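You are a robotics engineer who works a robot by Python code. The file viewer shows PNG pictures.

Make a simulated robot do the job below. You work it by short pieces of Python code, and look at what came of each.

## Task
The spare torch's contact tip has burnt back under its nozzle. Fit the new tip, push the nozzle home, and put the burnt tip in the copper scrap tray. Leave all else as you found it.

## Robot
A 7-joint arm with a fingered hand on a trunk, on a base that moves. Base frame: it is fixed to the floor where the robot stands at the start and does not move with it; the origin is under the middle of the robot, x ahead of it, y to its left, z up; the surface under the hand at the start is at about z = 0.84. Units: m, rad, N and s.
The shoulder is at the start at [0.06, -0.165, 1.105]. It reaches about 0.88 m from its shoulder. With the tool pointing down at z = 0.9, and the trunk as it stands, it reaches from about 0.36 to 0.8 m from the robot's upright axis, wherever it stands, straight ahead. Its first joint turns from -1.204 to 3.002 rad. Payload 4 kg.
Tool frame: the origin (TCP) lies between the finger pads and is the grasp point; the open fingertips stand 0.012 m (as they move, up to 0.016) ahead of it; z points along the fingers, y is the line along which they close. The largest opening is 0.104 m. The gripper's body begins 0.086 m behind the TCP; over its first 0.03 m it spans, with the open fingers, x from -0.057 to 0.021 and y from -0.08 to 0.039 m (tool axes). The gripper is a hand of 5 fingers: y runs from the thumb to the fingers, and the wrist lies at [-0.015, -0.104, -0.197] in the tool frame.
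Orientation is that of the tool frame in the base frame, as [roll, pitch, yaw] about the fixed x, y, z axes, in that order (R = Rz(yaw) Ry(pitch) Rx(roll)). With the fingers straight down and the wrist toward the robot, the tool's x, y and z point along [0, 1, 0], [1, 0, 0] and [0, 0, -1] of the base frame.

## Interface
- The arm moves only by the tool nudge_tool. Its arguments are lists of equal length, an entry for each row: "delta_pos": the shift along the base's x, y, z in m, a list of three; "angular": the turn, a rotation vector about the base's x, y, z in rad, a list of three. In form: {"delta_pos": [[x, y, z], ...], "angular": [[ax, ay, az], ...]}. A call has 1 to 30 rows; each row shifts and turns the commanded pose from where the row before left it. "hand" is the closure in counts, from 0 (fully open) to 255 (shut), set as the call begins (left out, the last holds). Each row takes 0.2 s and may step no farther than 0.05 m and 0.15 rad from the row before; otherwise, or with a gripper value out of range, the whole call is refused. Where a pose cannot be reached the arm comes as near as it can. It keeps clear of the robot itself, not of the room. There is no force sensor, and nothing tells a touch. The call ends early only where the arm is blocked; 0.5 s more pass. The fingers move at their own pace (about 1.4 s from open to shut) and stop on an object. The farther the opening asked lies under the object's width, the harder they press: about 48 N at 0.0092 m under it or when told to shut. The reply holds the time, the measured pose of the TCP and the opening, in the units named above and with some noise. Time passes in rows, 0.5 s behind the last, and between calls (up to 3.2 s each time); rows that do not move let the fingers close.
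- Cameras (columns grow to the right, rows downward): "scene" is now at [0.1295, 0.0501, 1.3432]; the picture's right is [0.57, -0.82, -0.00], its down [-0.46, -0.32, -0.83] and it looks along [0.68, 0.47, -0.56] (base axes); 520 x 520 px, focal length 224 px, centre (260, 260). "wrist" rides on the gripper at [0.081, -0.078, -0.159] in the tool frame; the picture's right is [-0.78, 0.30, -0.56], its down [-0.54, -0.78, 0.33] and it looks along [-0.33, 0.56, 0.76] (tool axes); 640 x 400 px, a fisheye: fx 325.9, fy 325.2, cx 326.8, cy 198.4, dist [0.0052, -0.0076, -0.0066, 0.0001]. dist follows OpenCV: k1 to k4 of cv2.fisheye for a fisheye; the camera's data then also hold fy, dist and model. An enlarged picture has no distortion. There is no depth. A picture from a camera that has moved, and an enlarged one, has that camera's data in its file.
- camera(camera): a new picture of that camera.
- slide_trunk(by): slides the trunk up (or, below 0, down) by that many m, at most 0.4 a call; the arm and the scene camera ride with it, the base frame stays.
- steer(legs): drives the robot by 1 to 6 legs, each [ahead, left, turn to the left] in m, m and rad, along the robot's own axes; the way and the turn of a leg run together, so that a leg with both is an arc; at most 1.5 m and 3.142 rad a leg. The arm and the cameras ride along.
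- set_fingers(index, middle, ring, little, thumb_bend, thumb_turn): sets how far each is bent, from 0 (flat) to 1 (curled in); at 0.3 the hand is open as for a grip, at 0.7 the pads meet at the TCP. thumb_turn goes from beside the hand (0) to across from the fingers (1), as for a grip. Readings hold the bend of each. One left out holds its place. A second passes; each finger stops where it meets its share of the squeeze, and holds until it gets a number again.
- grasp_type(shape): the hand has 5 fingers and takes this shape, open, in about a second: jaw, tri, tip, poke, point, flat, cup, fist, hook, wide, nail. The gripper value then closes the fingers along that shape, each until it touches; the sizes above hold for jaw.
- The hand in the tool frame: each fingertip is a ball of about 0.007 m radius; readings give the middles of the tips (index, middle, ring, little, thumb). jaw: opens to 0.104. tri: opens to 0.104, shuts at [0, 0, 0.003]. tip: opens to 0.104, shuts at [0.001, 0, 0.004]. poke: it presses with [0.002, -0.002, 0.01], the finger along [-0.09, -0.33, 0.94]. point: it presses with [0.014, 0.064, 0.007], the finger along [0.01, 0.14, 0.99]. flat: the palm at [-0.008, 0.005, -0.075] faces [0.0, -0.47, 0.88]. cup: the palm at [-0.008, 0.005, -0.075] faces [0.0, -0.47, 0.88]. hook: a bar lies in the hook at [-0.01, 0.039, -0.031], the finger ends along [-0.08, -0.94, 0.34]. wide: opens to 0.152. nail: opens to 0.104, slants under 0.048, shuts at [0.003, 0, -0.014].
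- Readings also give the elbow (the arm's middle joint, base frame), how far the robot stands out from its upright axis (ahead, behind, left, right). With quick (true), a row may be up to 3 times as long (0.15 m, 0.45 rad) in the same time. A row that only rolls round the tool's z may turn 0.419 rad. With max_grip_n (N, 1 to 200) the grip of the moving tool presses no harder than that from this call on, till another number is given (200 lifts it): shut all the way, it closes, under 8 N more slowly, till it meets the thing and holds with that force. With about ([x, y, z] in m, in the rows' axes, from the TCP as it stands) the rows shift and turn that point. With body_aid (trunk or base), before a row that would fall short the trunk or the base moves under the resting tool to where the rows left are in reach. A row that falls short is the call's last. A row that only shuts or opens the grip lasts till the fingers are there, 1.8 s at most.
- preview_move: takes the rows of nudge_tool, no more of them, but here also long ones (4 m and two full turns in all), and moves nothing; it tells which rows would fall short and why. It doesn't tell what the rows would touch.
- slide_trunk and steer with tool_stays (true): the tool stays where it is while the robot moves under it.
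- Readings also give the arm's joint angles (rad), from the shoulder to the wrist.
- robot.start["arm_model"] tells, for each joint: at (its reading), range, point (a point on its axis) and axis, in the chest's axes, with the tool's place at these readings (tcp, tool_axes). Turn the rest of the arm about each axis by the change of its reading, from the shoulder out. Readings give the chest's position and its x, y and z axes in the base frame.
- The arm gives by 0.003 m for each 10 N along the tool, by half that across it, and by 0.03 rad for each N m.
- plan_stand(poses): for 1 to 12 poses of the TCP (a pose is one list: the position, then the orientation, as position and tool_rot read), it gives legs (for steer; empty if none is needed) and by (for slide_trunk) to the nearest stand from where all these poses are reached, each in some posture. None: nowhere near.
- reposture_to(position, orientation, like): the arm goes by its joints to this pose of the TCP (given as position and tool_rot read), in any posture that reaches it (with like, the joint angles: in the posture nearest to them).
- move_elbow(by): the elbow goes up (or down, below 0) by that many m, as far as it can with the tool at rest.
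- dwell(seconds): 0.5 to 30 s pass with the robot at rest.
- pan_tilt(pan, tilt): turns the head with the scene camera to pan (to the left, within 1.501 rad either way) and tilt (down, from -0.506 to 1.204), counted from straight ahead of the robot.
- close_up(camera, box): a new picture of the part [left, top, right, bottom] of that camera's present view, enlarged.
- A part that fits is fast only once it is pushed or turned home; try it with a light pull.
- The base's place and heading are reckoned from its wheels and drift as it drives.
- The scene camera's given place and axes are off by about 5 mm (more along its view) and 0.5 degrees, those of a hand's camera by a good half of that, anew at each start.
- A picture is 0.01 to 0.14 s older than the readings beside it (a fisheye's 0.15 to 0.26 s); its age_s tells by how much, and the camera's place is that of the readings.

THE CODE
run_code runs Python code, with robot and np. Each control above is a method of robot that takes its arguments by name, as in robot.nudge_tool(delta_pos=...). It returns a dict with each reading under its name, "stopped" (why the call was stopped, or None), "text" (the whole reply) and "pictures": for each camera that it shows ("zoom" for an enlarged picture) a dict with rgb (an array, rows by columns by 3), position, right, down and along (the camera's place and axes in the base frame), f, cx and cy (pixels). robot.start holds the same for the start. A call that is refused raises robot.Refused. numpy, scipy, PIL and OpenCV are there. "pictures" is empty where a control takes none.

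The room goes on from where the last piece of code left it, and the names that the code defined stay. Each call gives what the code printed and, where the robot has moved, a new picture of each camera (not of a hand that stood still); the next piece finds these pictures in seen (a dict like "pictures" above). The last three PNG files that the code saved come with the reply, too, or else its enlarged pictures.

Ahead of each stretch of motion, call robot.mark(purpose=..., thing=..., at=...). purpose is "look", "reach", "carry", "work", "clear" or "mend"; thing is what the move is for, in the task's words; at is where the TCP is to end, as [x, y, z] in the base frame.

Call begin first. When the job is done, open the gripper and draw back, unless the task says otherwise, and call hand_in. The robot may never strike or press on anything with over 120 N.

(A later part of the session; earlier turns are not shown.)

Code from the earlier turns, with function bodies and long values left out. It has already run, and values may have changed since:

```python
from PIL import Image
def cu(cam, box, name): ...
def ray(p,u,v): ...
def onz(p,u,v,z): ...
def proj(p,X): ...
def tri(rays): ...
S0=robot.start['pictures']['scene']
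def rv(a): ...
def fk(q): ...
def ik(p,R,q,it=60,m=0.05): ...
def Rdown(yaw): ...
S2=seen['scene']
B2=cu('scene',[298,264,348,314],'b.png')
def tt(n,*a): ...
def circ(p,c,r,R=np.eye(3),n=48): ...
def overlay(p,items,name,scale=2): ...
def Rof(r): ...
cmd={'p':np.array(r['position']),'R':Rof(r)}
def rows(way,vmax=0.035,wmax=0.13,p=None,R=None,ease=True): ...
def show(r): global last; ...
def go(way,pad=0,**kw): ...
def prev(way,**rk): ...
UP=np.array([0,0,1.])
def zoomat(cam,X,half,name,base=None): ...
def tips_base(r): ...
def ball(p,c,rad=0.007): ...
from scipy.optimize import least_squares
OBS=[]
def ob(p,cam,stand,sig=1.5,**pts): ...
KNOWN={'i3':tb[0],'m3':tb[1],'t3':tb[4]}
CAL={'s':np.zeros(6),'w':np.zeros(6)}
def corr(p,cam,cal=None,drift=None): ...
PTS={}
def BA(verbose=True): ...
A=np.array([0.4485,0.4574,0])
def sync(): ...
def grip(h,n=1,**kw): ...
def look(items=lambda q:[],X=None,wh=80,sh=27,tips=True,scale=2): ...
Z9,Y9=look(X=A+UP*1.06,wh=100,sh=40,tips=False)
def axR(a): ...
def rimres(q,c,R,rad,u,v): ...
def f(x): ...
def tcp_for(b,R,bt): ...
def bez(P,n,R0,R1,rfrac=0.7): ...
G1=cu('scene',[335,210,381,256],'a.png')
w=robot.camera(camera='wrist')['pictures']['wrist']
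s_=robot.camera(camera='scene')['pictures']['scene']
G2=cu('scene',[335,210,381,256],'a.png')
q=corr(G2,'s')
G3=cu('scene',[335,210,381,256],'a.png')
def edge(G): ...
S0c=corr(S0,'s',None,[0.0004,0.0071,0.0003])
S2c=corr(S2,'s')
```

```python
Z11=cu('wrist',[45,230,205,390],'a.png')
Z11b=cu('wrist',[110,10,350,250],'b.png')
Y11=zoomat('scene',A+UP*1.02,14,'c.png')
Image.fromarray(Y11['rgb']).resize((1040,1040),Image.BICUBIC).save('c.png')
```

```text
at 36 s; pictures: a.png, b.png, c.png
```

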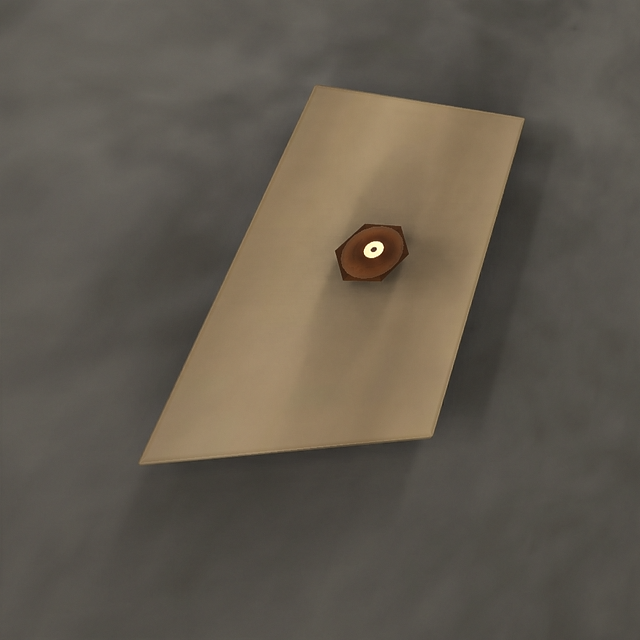

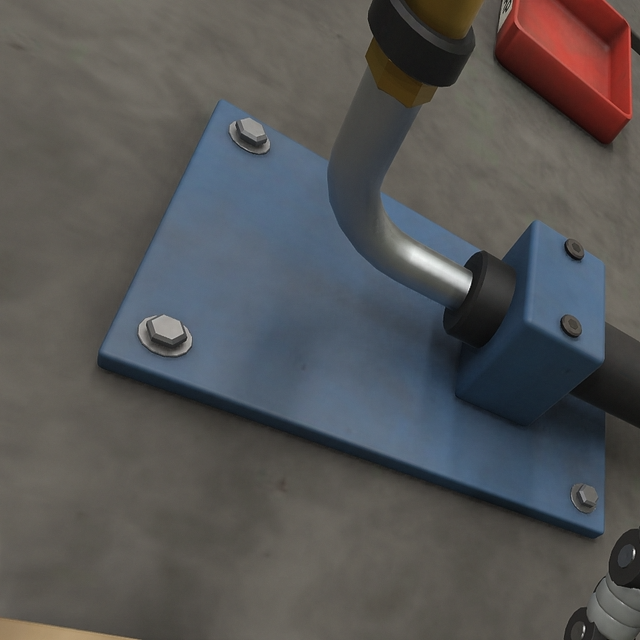

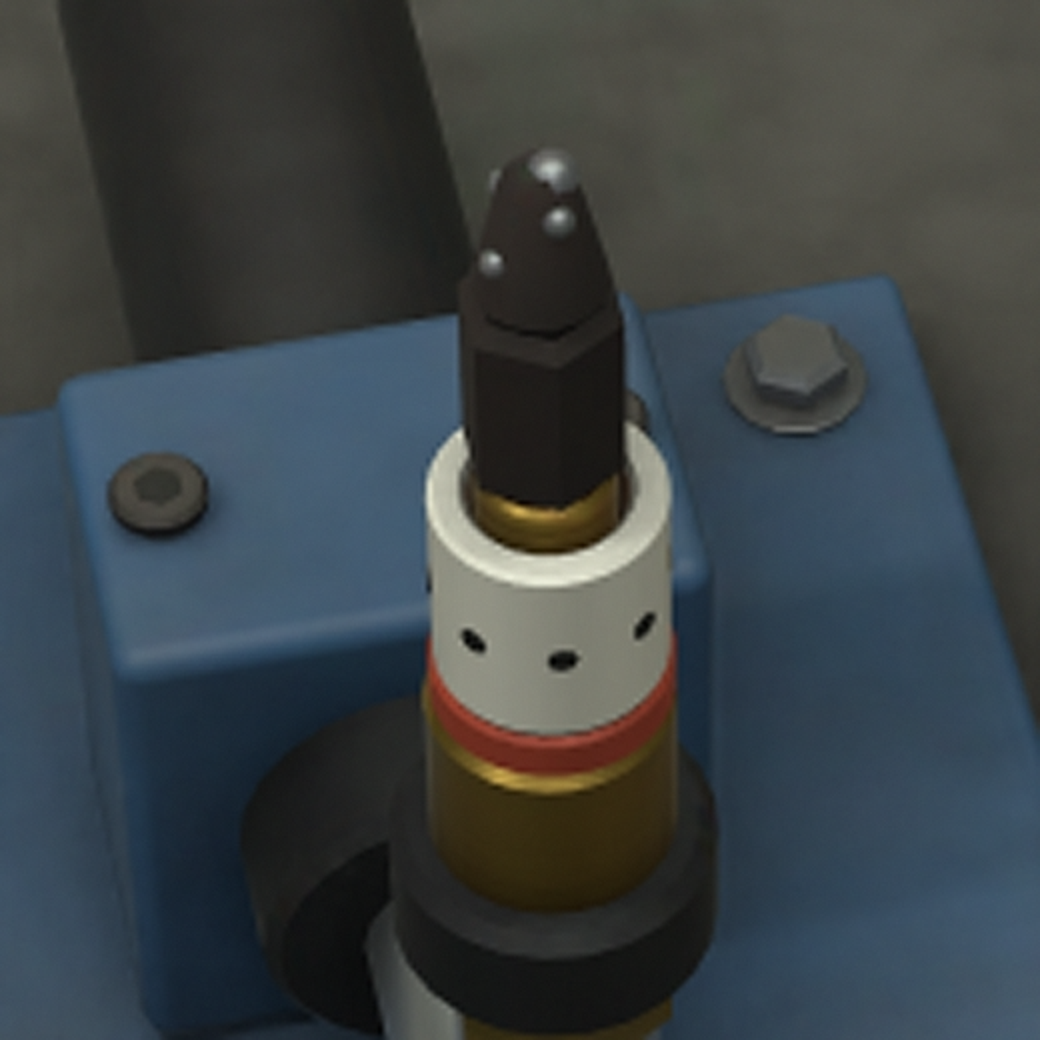

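```python
ob(Z11,'w',1,tip=(374,249.5),k1=(314,86),k4=(525,118),k3=(434,438),k2=(138,464))
ob(Z11b,'w',1,bfl=(251,128),bfr=(167,328),bbr=(589,494),scl=(577,247),scr=(573,323))
ob(Z9,'w',1,bfl=(120,212),bfr=(60.5,469.5),bbr=(432.5,484),scr=(398,402))
ob(Y11,'s',1,sig=2,bbr=(398,176),scl=(79,243))
def BA(verbose=True):
    names=sorted({o[0] for o in OBS}-set(KNOWN))
    X0=[PTS[n] if n in PTS else tri([ray(corr(o[1],o[2]),o[4],o[5]) for o in OBS if o[0]==n])[0] for n in names]
    pics={};grp={}
    for o in OBS:
        pics.setdefault(id(o[1]),(o[1],o[2],o[3]))
        if o[2]=='w': grp.setdefault(tuple(np.round(o[1]['position'],4)),len(grp))
    ng=len(grp)
    def res(x,detail=False):
        dr=x[12:15];G=x[15:15+6*ng].reshape(-1,6)
        P=dict(zip(names,x[15+6*ng:].reshape(-1,3)));P.update(KNOWN)
        cp={}
        for k,(p,cam,st) in pics.items():
            c=x[:6] if cam=='s' else x[6:12]
            if cam=='w':
                g=G[grp[tuple(np.round(p['position'],4))]]
                c=c+np.r_[g[:3]+np.cross(g[3:],[0,-0.03,-0.19]),g[3:]]
            cp[k]=corr(p,cam,{cam:c},dr if st==0 else None)
        out=[]
        for n,p,cam,st,u,v,s in OBS:
            q=cp[id(p)]
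            if n in KNOWN and cam=='w': q=corr(p,'w',{'w':x[6:12]})
            d=np.linalg.norm(P[n]-q['position'])
            sg=np.hypot(s,0.00015*q['f']/d)
            e=(proj(q,P[n])-[u,v]);out+=list(e/sg)
            if detail and np.abs(e/sg).max()>1.5: print('  big',n,cam,e)
        out+=list(x[:3]/0.005)+list(x[3:6]/0.007)+list(x[6:9]/0.002)+list(x[9:12]/0.004)+list(dr/[0.005,0.005,0.008])
        out+=list((G/np.array([.0007]*3+[.002]*3)).ravel())
        return np.array(out)
    s=least_squares(res,np.r_[CAL['s'],CAL['w'],np.zeros(3+6*ng),np.ravel(X0)],x_scale=0.001)
    x=s.x;CAL['s']=x[:6];CAL['w']=x[6:12];CAL['drift']=x[12:15]
    PTS.update(dict(zip(names,x[15+6*ng:].reshape(-1,3))))
    C=np.sqrt(np.diag(np.linalg.inv(s.jac.T@s.jac)))[15+6*ng:]
    res(x,True)
    print('cost',s.cost,CAL)
    if verbose:
        for i,n in enumerate(names): print(n,PTS[n],C[3*i:3+3*i])
BA()
q=corr(Z11,'w')
hx=[onz(q,u,v,0.886) for u,v in [(365,223),(400,226),(409,254),(382,281),(344,280),(335,251)]]
c=np.mean(hx,0);print('new tip hex',c,[(round(np.linalg.norm(h-c),4),round(np.degrees(np.arctan2(*(h-c)[[1,0]])),1)) for h in hx])
```

```text
big t3 w [7.157  1.0063]
  big bfl w [0.1361 2.3811]
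cost 23.1888161167542 {'s': array([ 0.0006,  0.0044,  0.0021, -0.0066, -0.0039, -0.0001]), 'w': array([ 0.0004, -0.0009, -0.0041, -0.0006, -0.0031,  0.0016]), 'drift': array([0.0011, 0.0042, 0.0009])}
bbl [0.5678 0.5575 0.8535] [0.001  0.0009 0.0018]
bbr [0.6052 0.454  0.8535] [0.0009 0.0007 0.0016]
bfl [0.3985 0.4973 0.854 ] [0.0008 0.0008 0.0013]
bfr [0.4355 0.3938 0.8538] [0.0008 0.0007 0.0014]
k1 [0.4616 0.2912 0.8635] [0.0009 0.0008 0.0015]
k2 [0.4885 0.2164 0.8646] [0.0009 0.0009 0.0016]
k3 [0.5358 0.2329 0.8634] [0.001  0.0009 0.0018]
k4 [0.5085 0.308  0.8633] [0.0009 0.0008 0.0016]
noz [0.4499 0.4576 1.0533] [0.0008 0.0006 0.0011]
scl [0.5277 0.5083 0.9131] [0.0007 0.0006 0.0012]
scr [0.5424 0.4667 0.9137] [0.0008 0.0008 0.0013]
tip [0.4986 0.2623 0.8981] [0.0009 0.0008 0.0015]
new tip hex [0.4995 0.2618 0.886 ] [(np.float64(0.0069), np.float64(139.6)), (np.float64(0.0066), np.float64(80.9)), (np.float64(0.0068), np.float64(19.3)), (np.float64(0.0068), np.float64(-39.2)), (np.float64(0.0067), np.float64(-99.8)), (np.float64(0.0068), np.float64(-159.4))]
at 36 s; pictures: none, as the robot has not moved
```

```python
A=np.array([0.4499,0.4576,0]);BT=np.array([0.499,0.262,0])
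q=corr(Y11,'s')
def f(x):
    o=[]
    for k,z,(u,v) in [(-2,x[1],(460,293)),(-1,x[1],(475,350)),(0,x[1],(556,367)),(1,x[1],(622,325)),(-1,x[2],(478,490)),(0,x[2],(556,510)),(1,x[2],(620,472))]:
        a=x[0]+k*np.pi/3
        o+=list(proj(q,A+[x[4]*np.cos(a),x[3]+x[4]*np.sin(a),z])-np.array([u,v])/2)
    return o
s=least_squares(f,[3.4,1.03,1.015,0,0.0069],x_scale=[.1,.001,.001,.001,.001]);print(s.x,np.degrees(s.x[0]),s.fun)
def zon(q,u,v,Axy,rad=0):
    o,d=ray(q,u,v);h=d[:2]/np.linalg.norm(d[:2]);t=((Axy[:2]-o[:2])@h-rad)/np.linalg.norm(d[:2]);return o+t*d
for n,u,v,rad in [('top',545,172,0),('diff top',548,587,0.0103),('diff bot',548,738,0.0103),('ring bot',548,775,0.0105),('collar top',550,958,0.0145),('collar bot',550,1033,0.0145)]:
    print(n,zon(q,u/2,v/2,A,rad))
print('diffuser dia',(671-426)/2/q['f']*((A+UP*1.012-q['position'])@q['along']))
def hexa(q,c,z0,z1,a0,rad=0.0069,R=np.eye(3)):
    L=[]
    for z in (z0,z1): L.append([tuple(proj(q,np.array(c)+R@np.array([rad*np.cos(a0+k*np.pi/3),rad*np.sin(a0+k*np.pi/3),z]))) for k in range(7)])
    return L+[[L[0][k],L[1][k]] for k in range(6)]
qb=corr(B2,'s')
overlay(qb,hexa(qb,BT,0.8637,0.881,np.radians(19.5))+[circ(qb,BT+UP*0.898,0.002)],'a.png')
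```

```text
[3.4857 1.0333 1.0164 0.     0.0065] 199.71836484083485 [-0.2504 -2.2626  0.2686 -0.0267 -0.2169  1.2569 -1.668   1.0543  0.9513
  0.8553  1.0607  0.5871 -0.1108 -1.4878]
top [0.45   0.4569 1.0488]
diff top [0.4398 0.4557 1.0118]
diff bot [0.4397 0.4559 0.9926]
ring bot [0.4395 0.456  0.988 ]
collar top [0.4356 0.4555 0.9684]
collar bot [0.4355 0.4556 0.9578]
diffuser dia 0.0195459078251328
at 36 s; pictures: a.png
```

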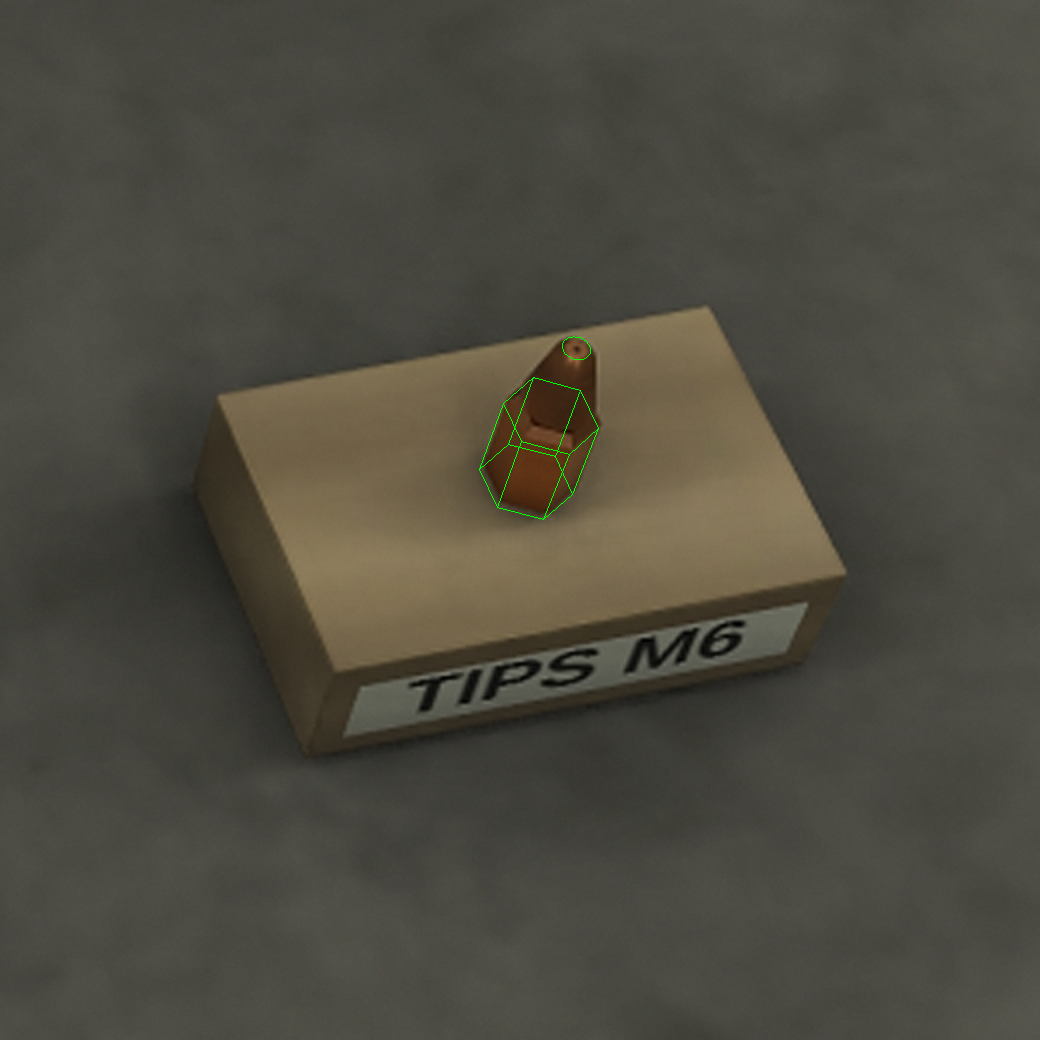

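```python
PH0=np.radians(-10.5)
p0=cmd['p'].copy();pe=A+UP*1.068
way=bez([p0,p0+UP*0.12,pe+UP*0.06+[0.03,-0.03,0],pe],14,cmd['R'],Rdown(PH0),rfrac=0.95)
dp,da,p,R=rows(way,wmax=0.149);print(len(dp))
n=12
print(robot.preview_move(delta_pos=dp+[[0,0,-0.039]]+[[0,0,0]]*n,angular=da+[[0,0,0]]+[[0,0,3.6/n]]*n)['text'])
print(robot.preview_move(delta_pos=dp+[[0,0,-0.039]]+[[0,0,0]]*5,angular=da+[[0,0,0]]+[[0,0,-1.1/5]]*5)['text'])
```

```text
14
every row is in reach
fingertips at the last pose, as now bent (base frame): [[0.467, 0.459, 1.035], [0.451, 0.467, 1.029], [0.449, 0.483, 1.092], [0.448, 0.494, 1.098], [0.426, 0.468, 1.042]]
every row is in reach
fingertips at the last pose, as now bent (base frame): [[0.449, 0.474, 1.035], [0.441, 0.458, 1.029], [0.426, 0.455, 1.092], [0.414, 0.454, 1.098], [0.44, 0.433, 1.042]]
at 38 s; pictures: scene, wrist
```

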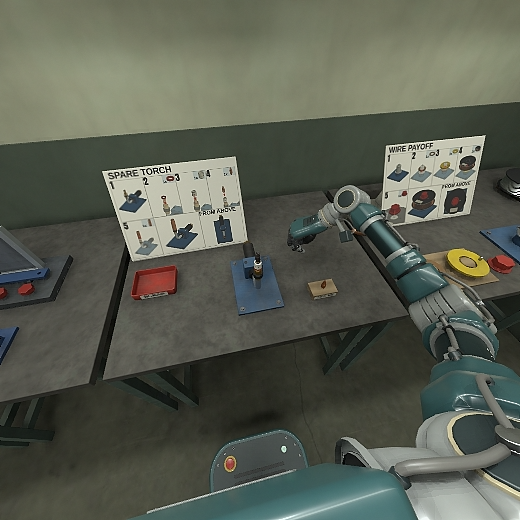

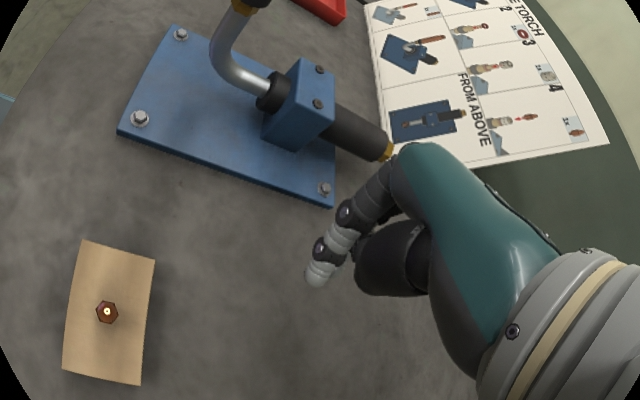

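```python
print([(round(float(np.linalg.norm((w[0]-A)[:2])),3),round(float(w[0][2]),3)) for w in way])
robot.mark(purpose='reach',thing='burnt tip',at=(A+UP*1.029).tolist())
r=robot.grasp_type(shape='tip');print(r['fingertips'],r['bend'])
r=go(way,wmax=0.149,pad=1,hand=170,max_grip_n=25);print(r['fingertips'])
def torch(q): return hexa(q,A,1.0164,1.0333,np.radians(19.5))+[circ(q,A+UP*1.012,0.0098)]
Z12,Y12=look(torch,X=A+UP*1.045,wh=70)
G4=cu('scene',[335,210,381,256],'c.png')
```

```text
[(0.175, 0.934), (0.172, 0.954), (0.166, 0.976), (0.156, 0.999), (0.141, 1.022), (0.124, 1.043), (0.104, 1.061), (0.083, 1.075), (0.062, 1.083), (0.044, 1.087), (0.028, 1.086), (0.015, 1.082), (0.006, 1.075), (0.0, 1.068)]
[[0.0022, 0.0521, 0.0062], [-0.0083, -0.0046, -0.0445], [-0.025, -0.0079, -0.0594], [-0.0375, -0.0076, -0.0644], [-0.0052, -0.0521, 0.0023]] [0.34, 0.92, 0.97, 0.99, 0.32, 1.0]
t 42.2 stop None pos [0.453  0.4583 1.0683] err [0.0031 0.0007 0.0003] yaw -0.188 rerr [-0.0025  0.0082 -0.0046] w 0.0296
  q [1.389, 0.63, -1.253, 2.115, 0.897, -2.023, 1.747] elbow [0.3936, 0.1575, 1.19] bend [0.56, 0.93, 0.95, 0.96, 0.58, 1.0]
[[-0.0003, 0.0237, 0.0041], [-0.0088, -0.0045, -0.0469], [-0.0245, -0.0073, -0.0546], [-0.0363, -0.008, -0.0618], [-0.0005, -0.0245, 0.0034]]
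at 42 s; pictures: scene, wrist, a.png, b.png, c.png
```

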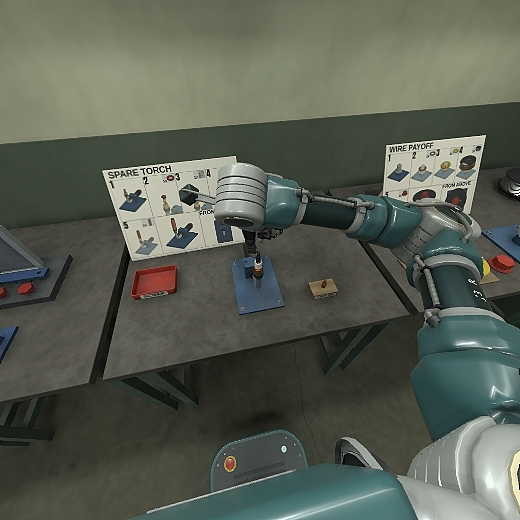

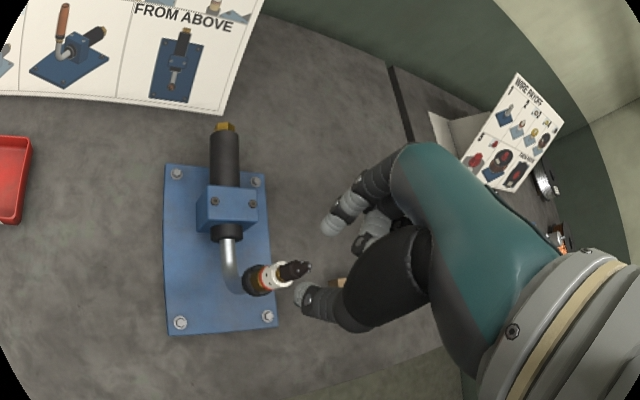

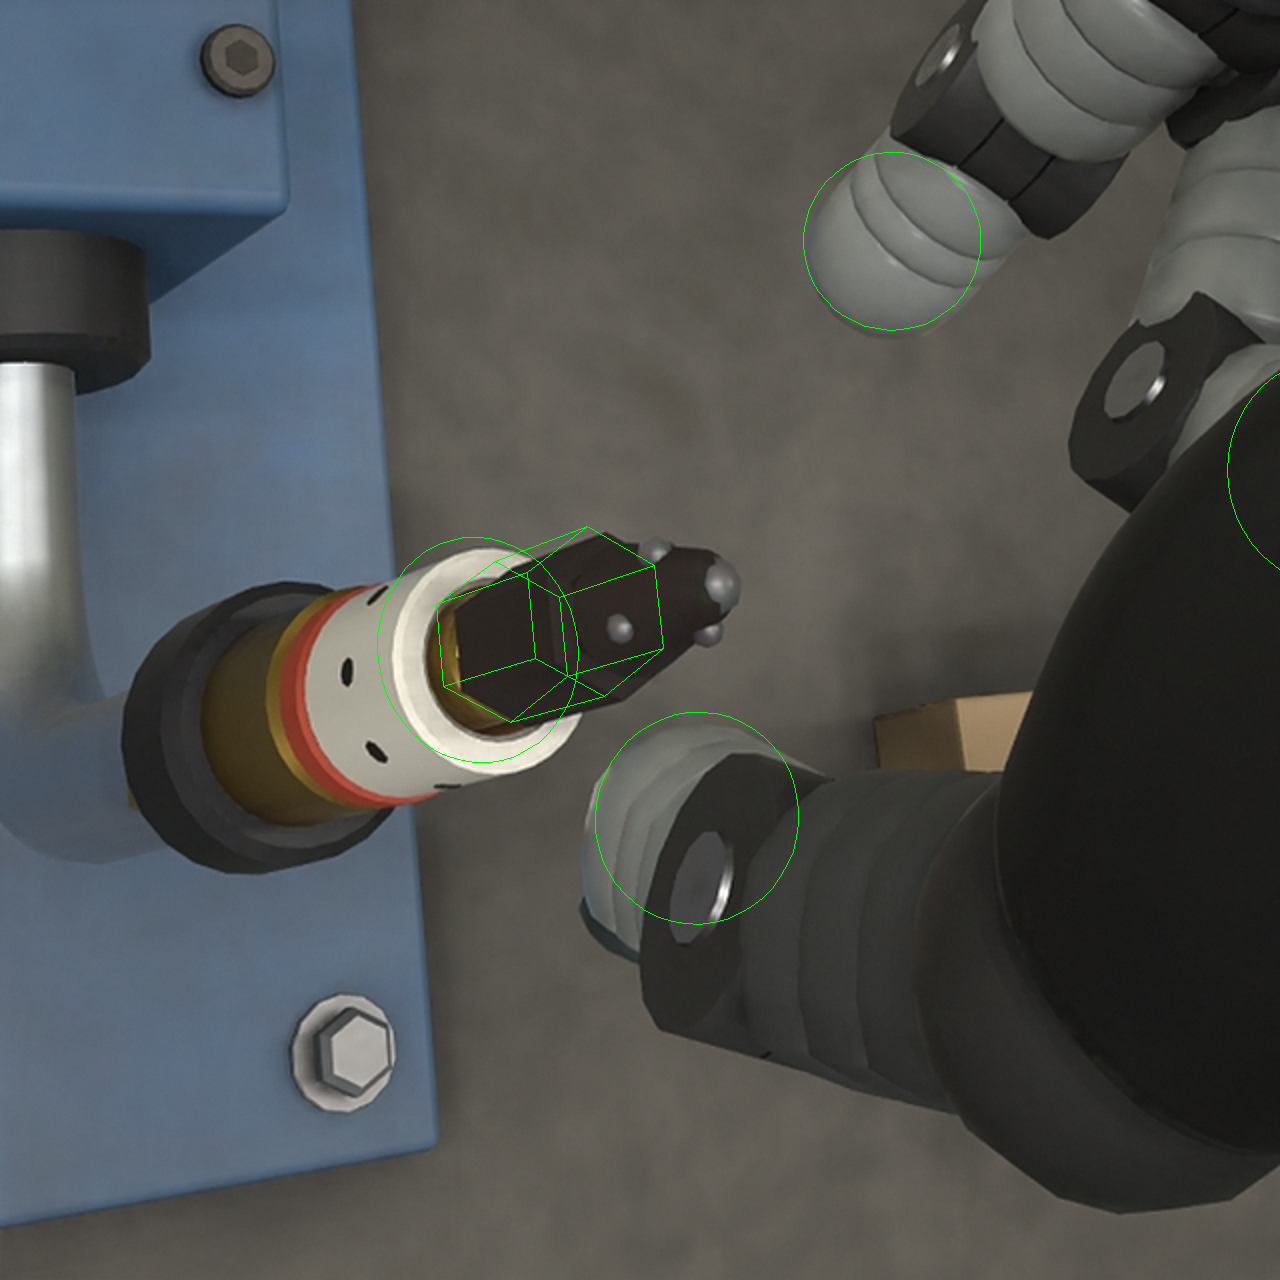

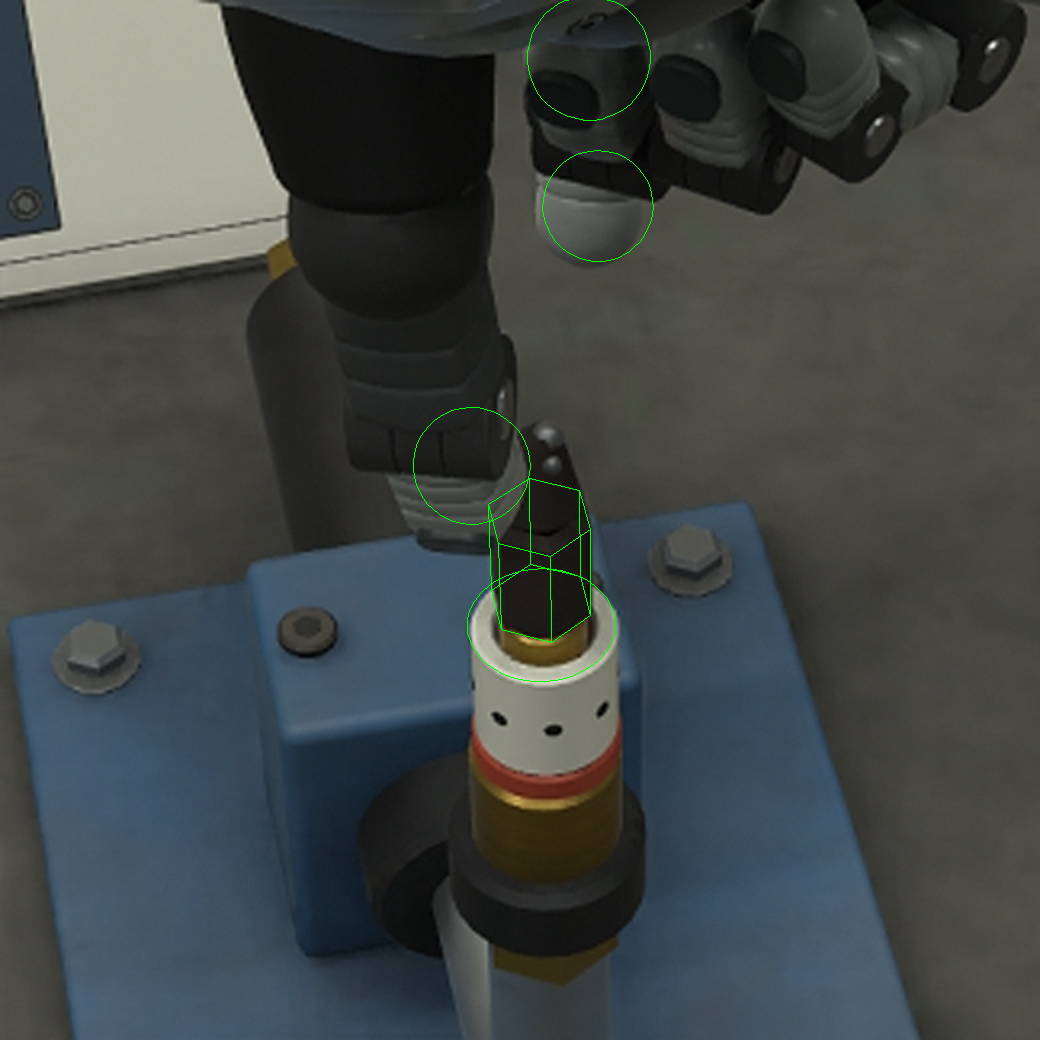

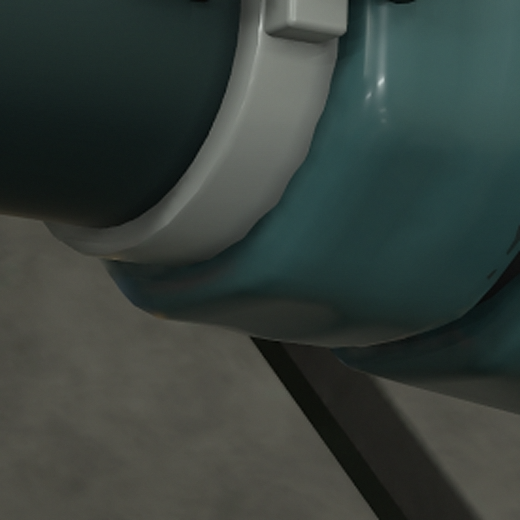

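```python
r=go([(A+UP*1.029,Rdown(PH0))],vmax=0.013,pad=1);print(r['fingertips'])
Z13,Y13=look(torch,X=A+UP*1.027,wh=55,sh=22)
```

```text
t 43.4 stop None pos [0.4507 0.4578 1.0268] err [ 0.0008  0.0002 -0.0022] yaw -0.182 rerr [-0.0022  0.0102  0.0014] w 0.0296
  q [1.471, 0.667, -1.496, 2.128, 0.904, -1.855, 1.869] elbow [0.393, 0.1462, 1.2127] bend [0.56, 0.93, 0.95, 0.96, 0.58, 1.0]
[[-0.0003, 0.0237, 0.0041], [-0.0088, -0.0045, -0.0469], [-0.0245, -0.0073, -0.0546], [-0.0363, -0.008, -0.0618], [-0.0005, -0.0245, 0.0034]]
at 43 s; pictures: scene, wrist, a.png, b.png
```

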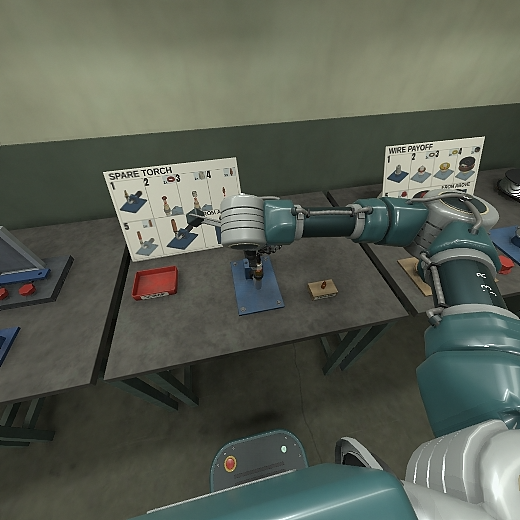

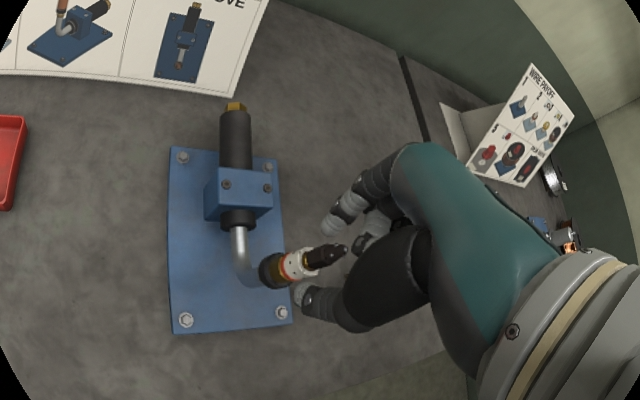

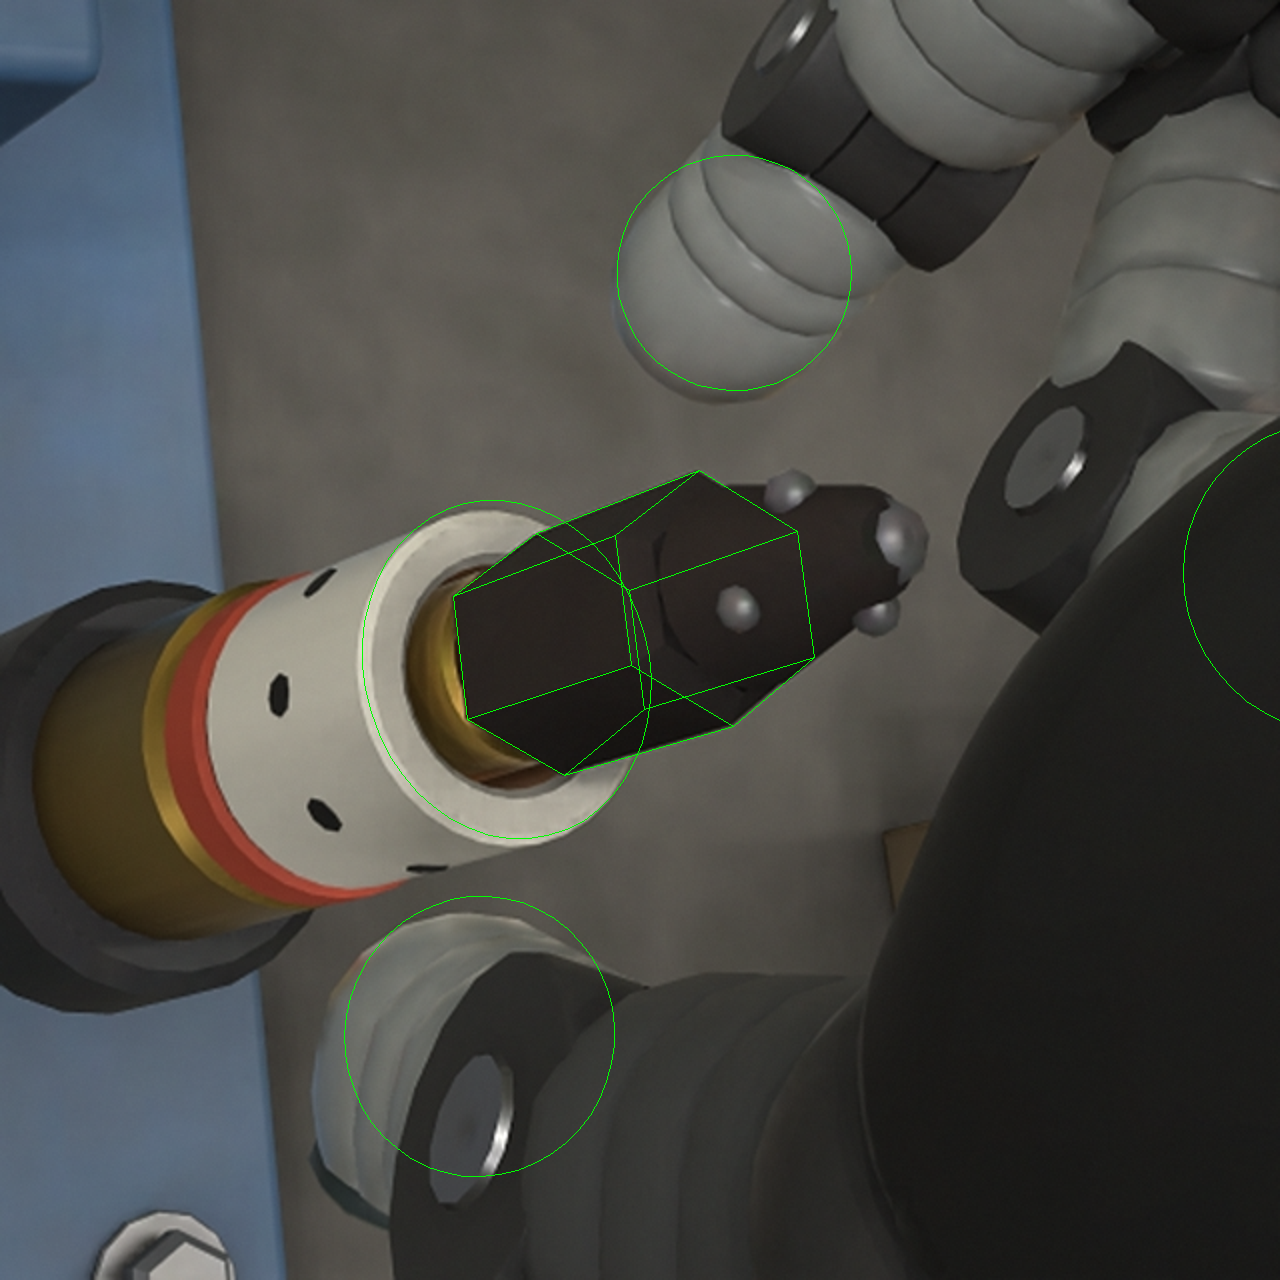

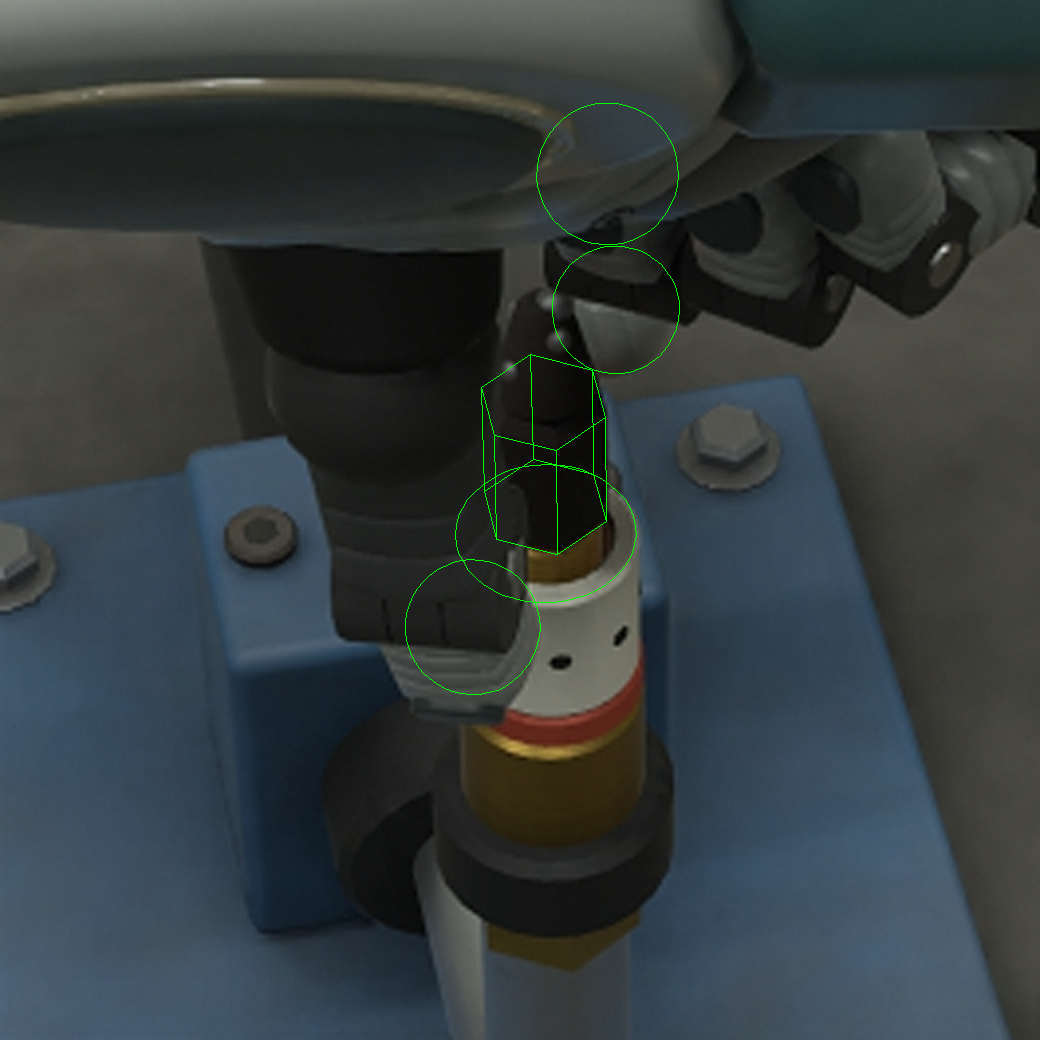

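```python
def raw(dp,da,**kw):
    r=robot.nudge_tool(delta_pos=[list(map(float,x)) for x in dp],angular=[list(map(float,x)) for x in da],**kw)
    return r
r=raw([[0,0,0.0012]]+[[0,0,0]]*4,[[0.002,-0.007,0]]+[[0,0,0]]*4,hand=255,max_grip_n=25);show(r);print(r['fingertips'])
Z14=zoomat('wrist',A+UP*1.027,55,'c.png')
robot.mark(purpose='work',thing='burnt tip',at=(A+UP*1.029).tolist())
r=go([(A+UP*1.029,Rdown(PH0+np.pi/3))],wmax=0.12,pad=1);print(r['fingertips'])
Z15,Y15=look(torch,X=A+UP*1.027,wh=55,sh=22,tips=False)
```

```text
t 44.9 stop None pos [0.4506 0.4577 1.0288] err [ 0.0007  0.0001 -0.0002] yaw -0.181 rerr [-0.0005  0.0027  0.0025] w 0.0113
  q [1.552, 0.67, -1.543, 2.131, 0.956, -1.833, 1.89] elbow [0.3952, 0.147, 1.2225] bend [0.7, 0.96, 0.98, 0.98, 0.66, 1.0]
[[0.0039, 0.0093, 0.0032], [-0.0088, -0.0026, -0.0507], [-0.0253, -0.0068, -0.0591], [-0.0366, -0.0082, -0.0653], [0.0, -0.0118, 0.0021]]
t 47.4 stop None pos [0.4463 0.4609 1.0295] err [-0.0036  0.0033  0.0005] yaw 0.873 rerr [0.0116 0.002  0.0092] w 0.0052
  q [1.543, 0.981, -1.525, 2.157, 1.15, -1.082, 0.744] elbow [0.3516, 0.0525, 1.2221] bend [0.71, 1.0, 1.0, 1.0, 0.67, 1.0]
[[0.0007, 0.0033, 0.002], [-0.0083, -0.0021, -0.0594], [-0.0251, -0.0041, -0.0662], [-0.0369, -0.0055, -0.0707], [0.0024, -0.0081, 0.0026]]
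at 47 s; pictures: scene, wrist, c.png, a.png, b.png
```

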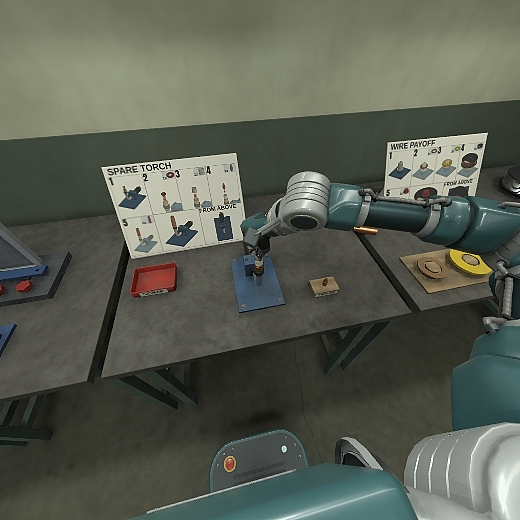

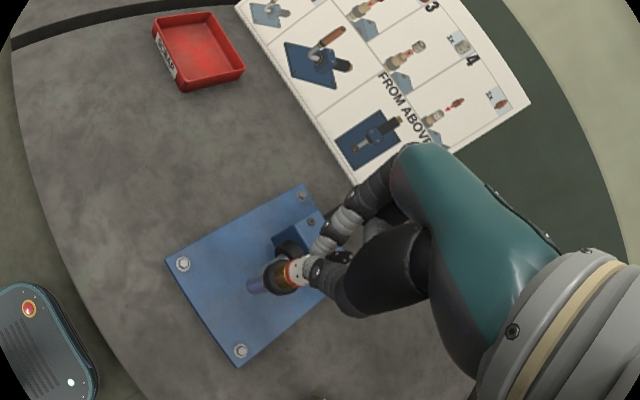

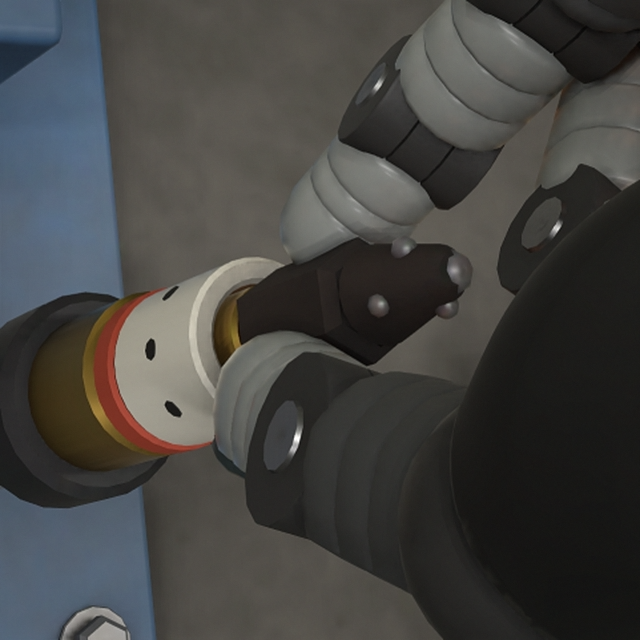

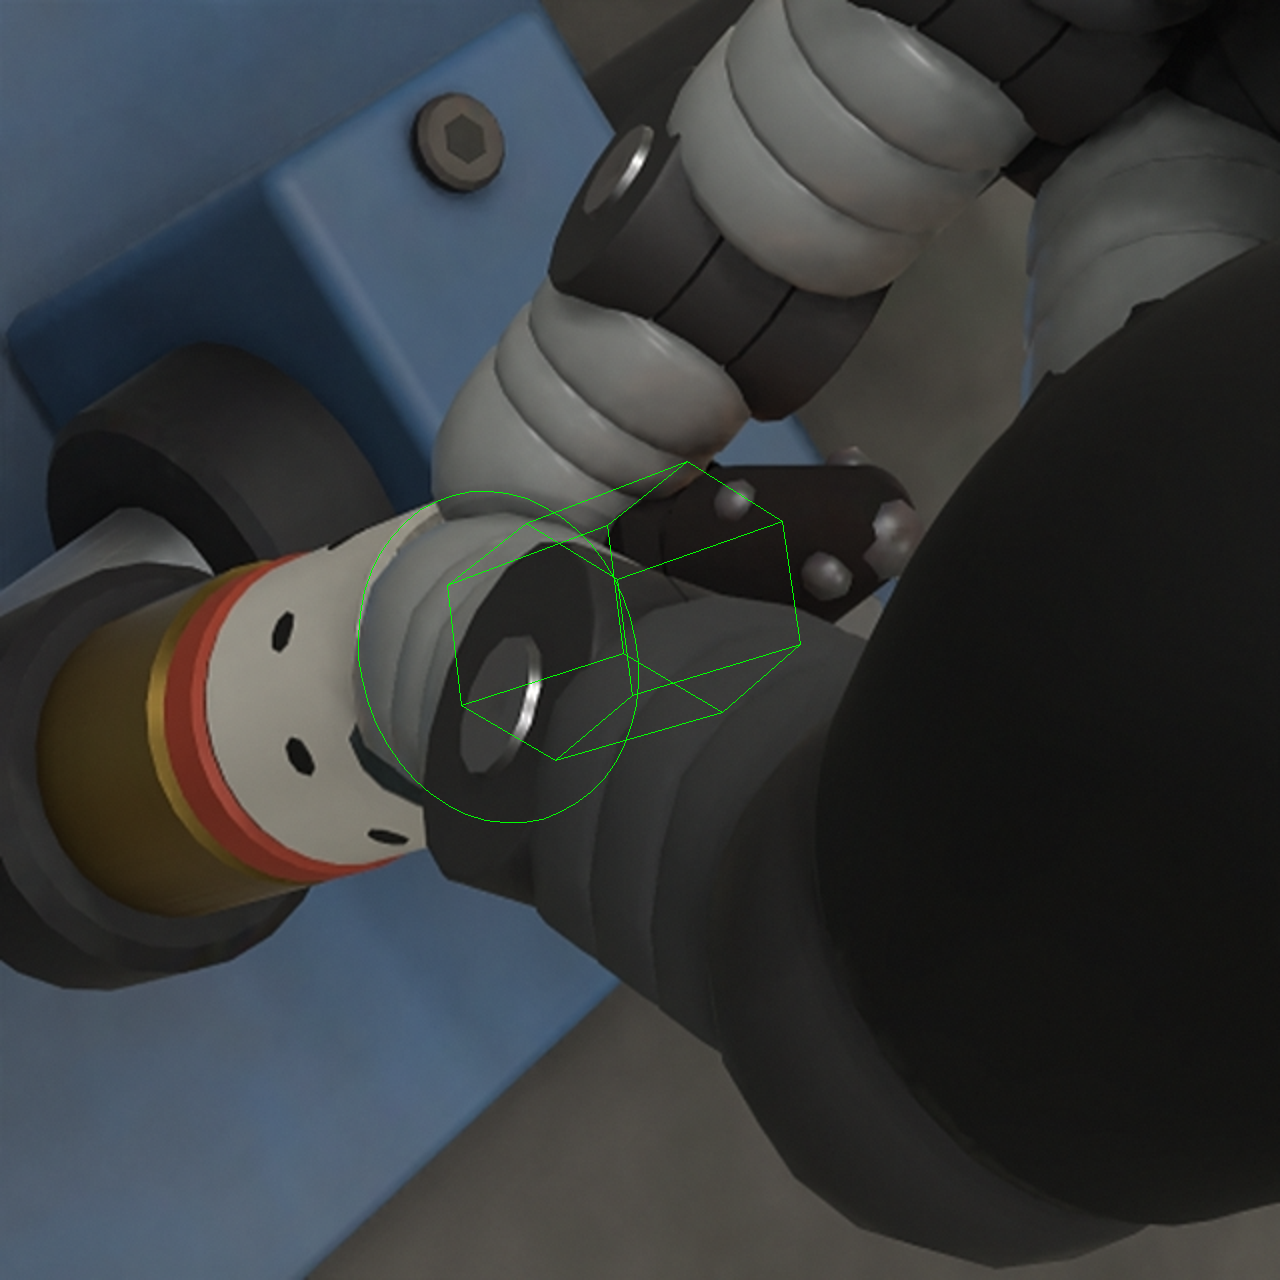

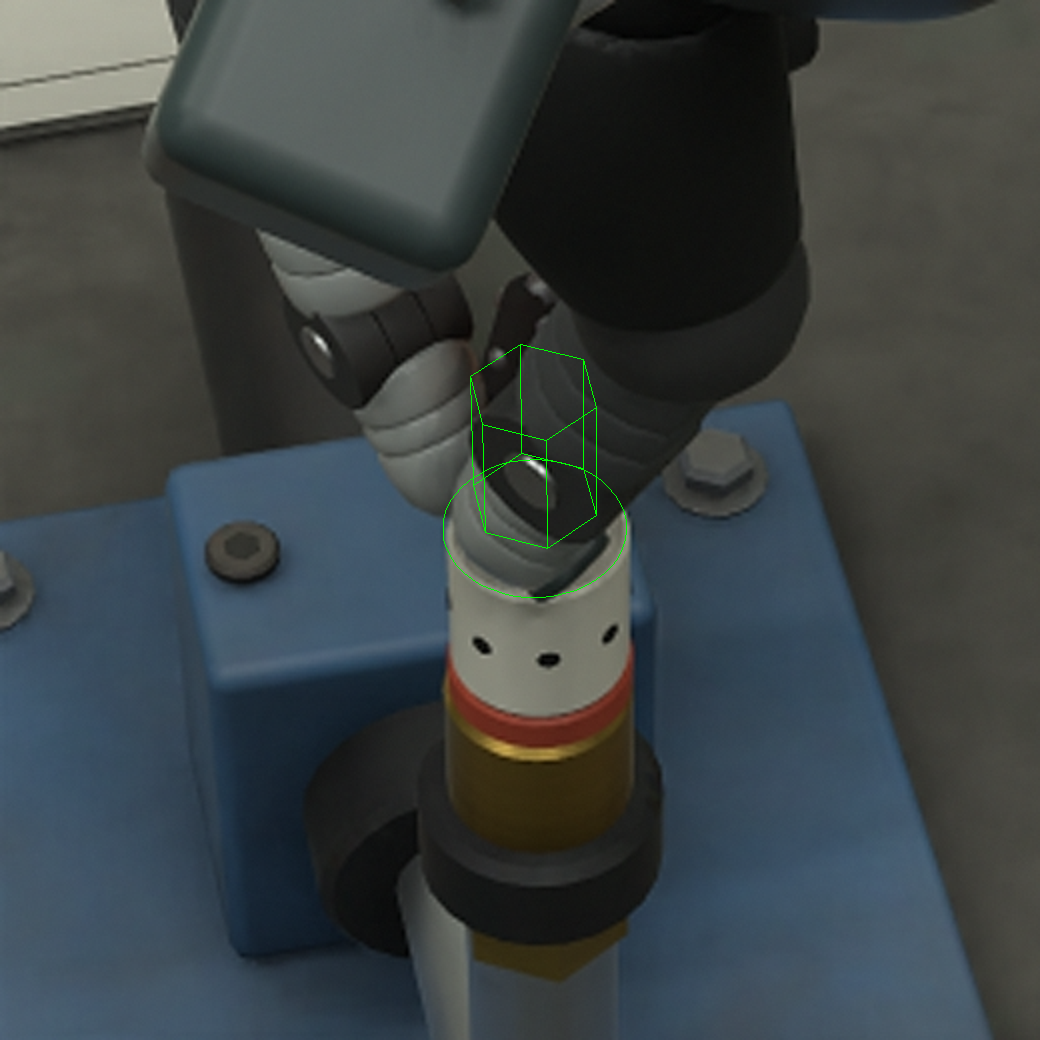

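```python
robot.mark(purpose='mend',thing='burnt tip',at=(A+UP*1.029).tolist())
r=grip(165,n=3)
G4=cu('scene',[342,207,388,253],'a.png')
D3=cu('wrist',[440,70,520,130],'b.png')
Z16=zoomat('wrist',A+UP*1.027,55,'c.png');q=corr(Z16,'w');overlay(q,torch(q),'c.png')
print(r['chest position'],r['chest axes'])
```

```text
t 49.3 stop None pos [0.451  0.4565 1.0302] err [ 0.0011 -0.0011  0.0012] yaw 0.864 rerr [ 0.0069 -0.0006  0.0003] w 0.0378
  q [1.548, 0.979, -1.524, 2.152, 1.148, -1.094, 0.747] elbow [0.351, 0.0519, 1.2211] bend [0.55, 0.93, 0.95, 0.96, 0.55, 1.0]
  tips [[0.0004, 0.0244, 0.0039], [-0.0086, -0.003, -0.0479], [-0.0248, -0.0068, -0.0558], [-0.0359, -0.0095, -0.0622], [0.0002, -0.0268, 0.0033]]
[-0.0409, 0.3725, 1.2235] [[0.9436, 0.3311, -0.0023], [-0.331, 0.9436, 0.0027], [0.0031, -0.0018, 1.0]]
at 49 s; pictures: scene, wrist, a.png, b.png, c.png
```

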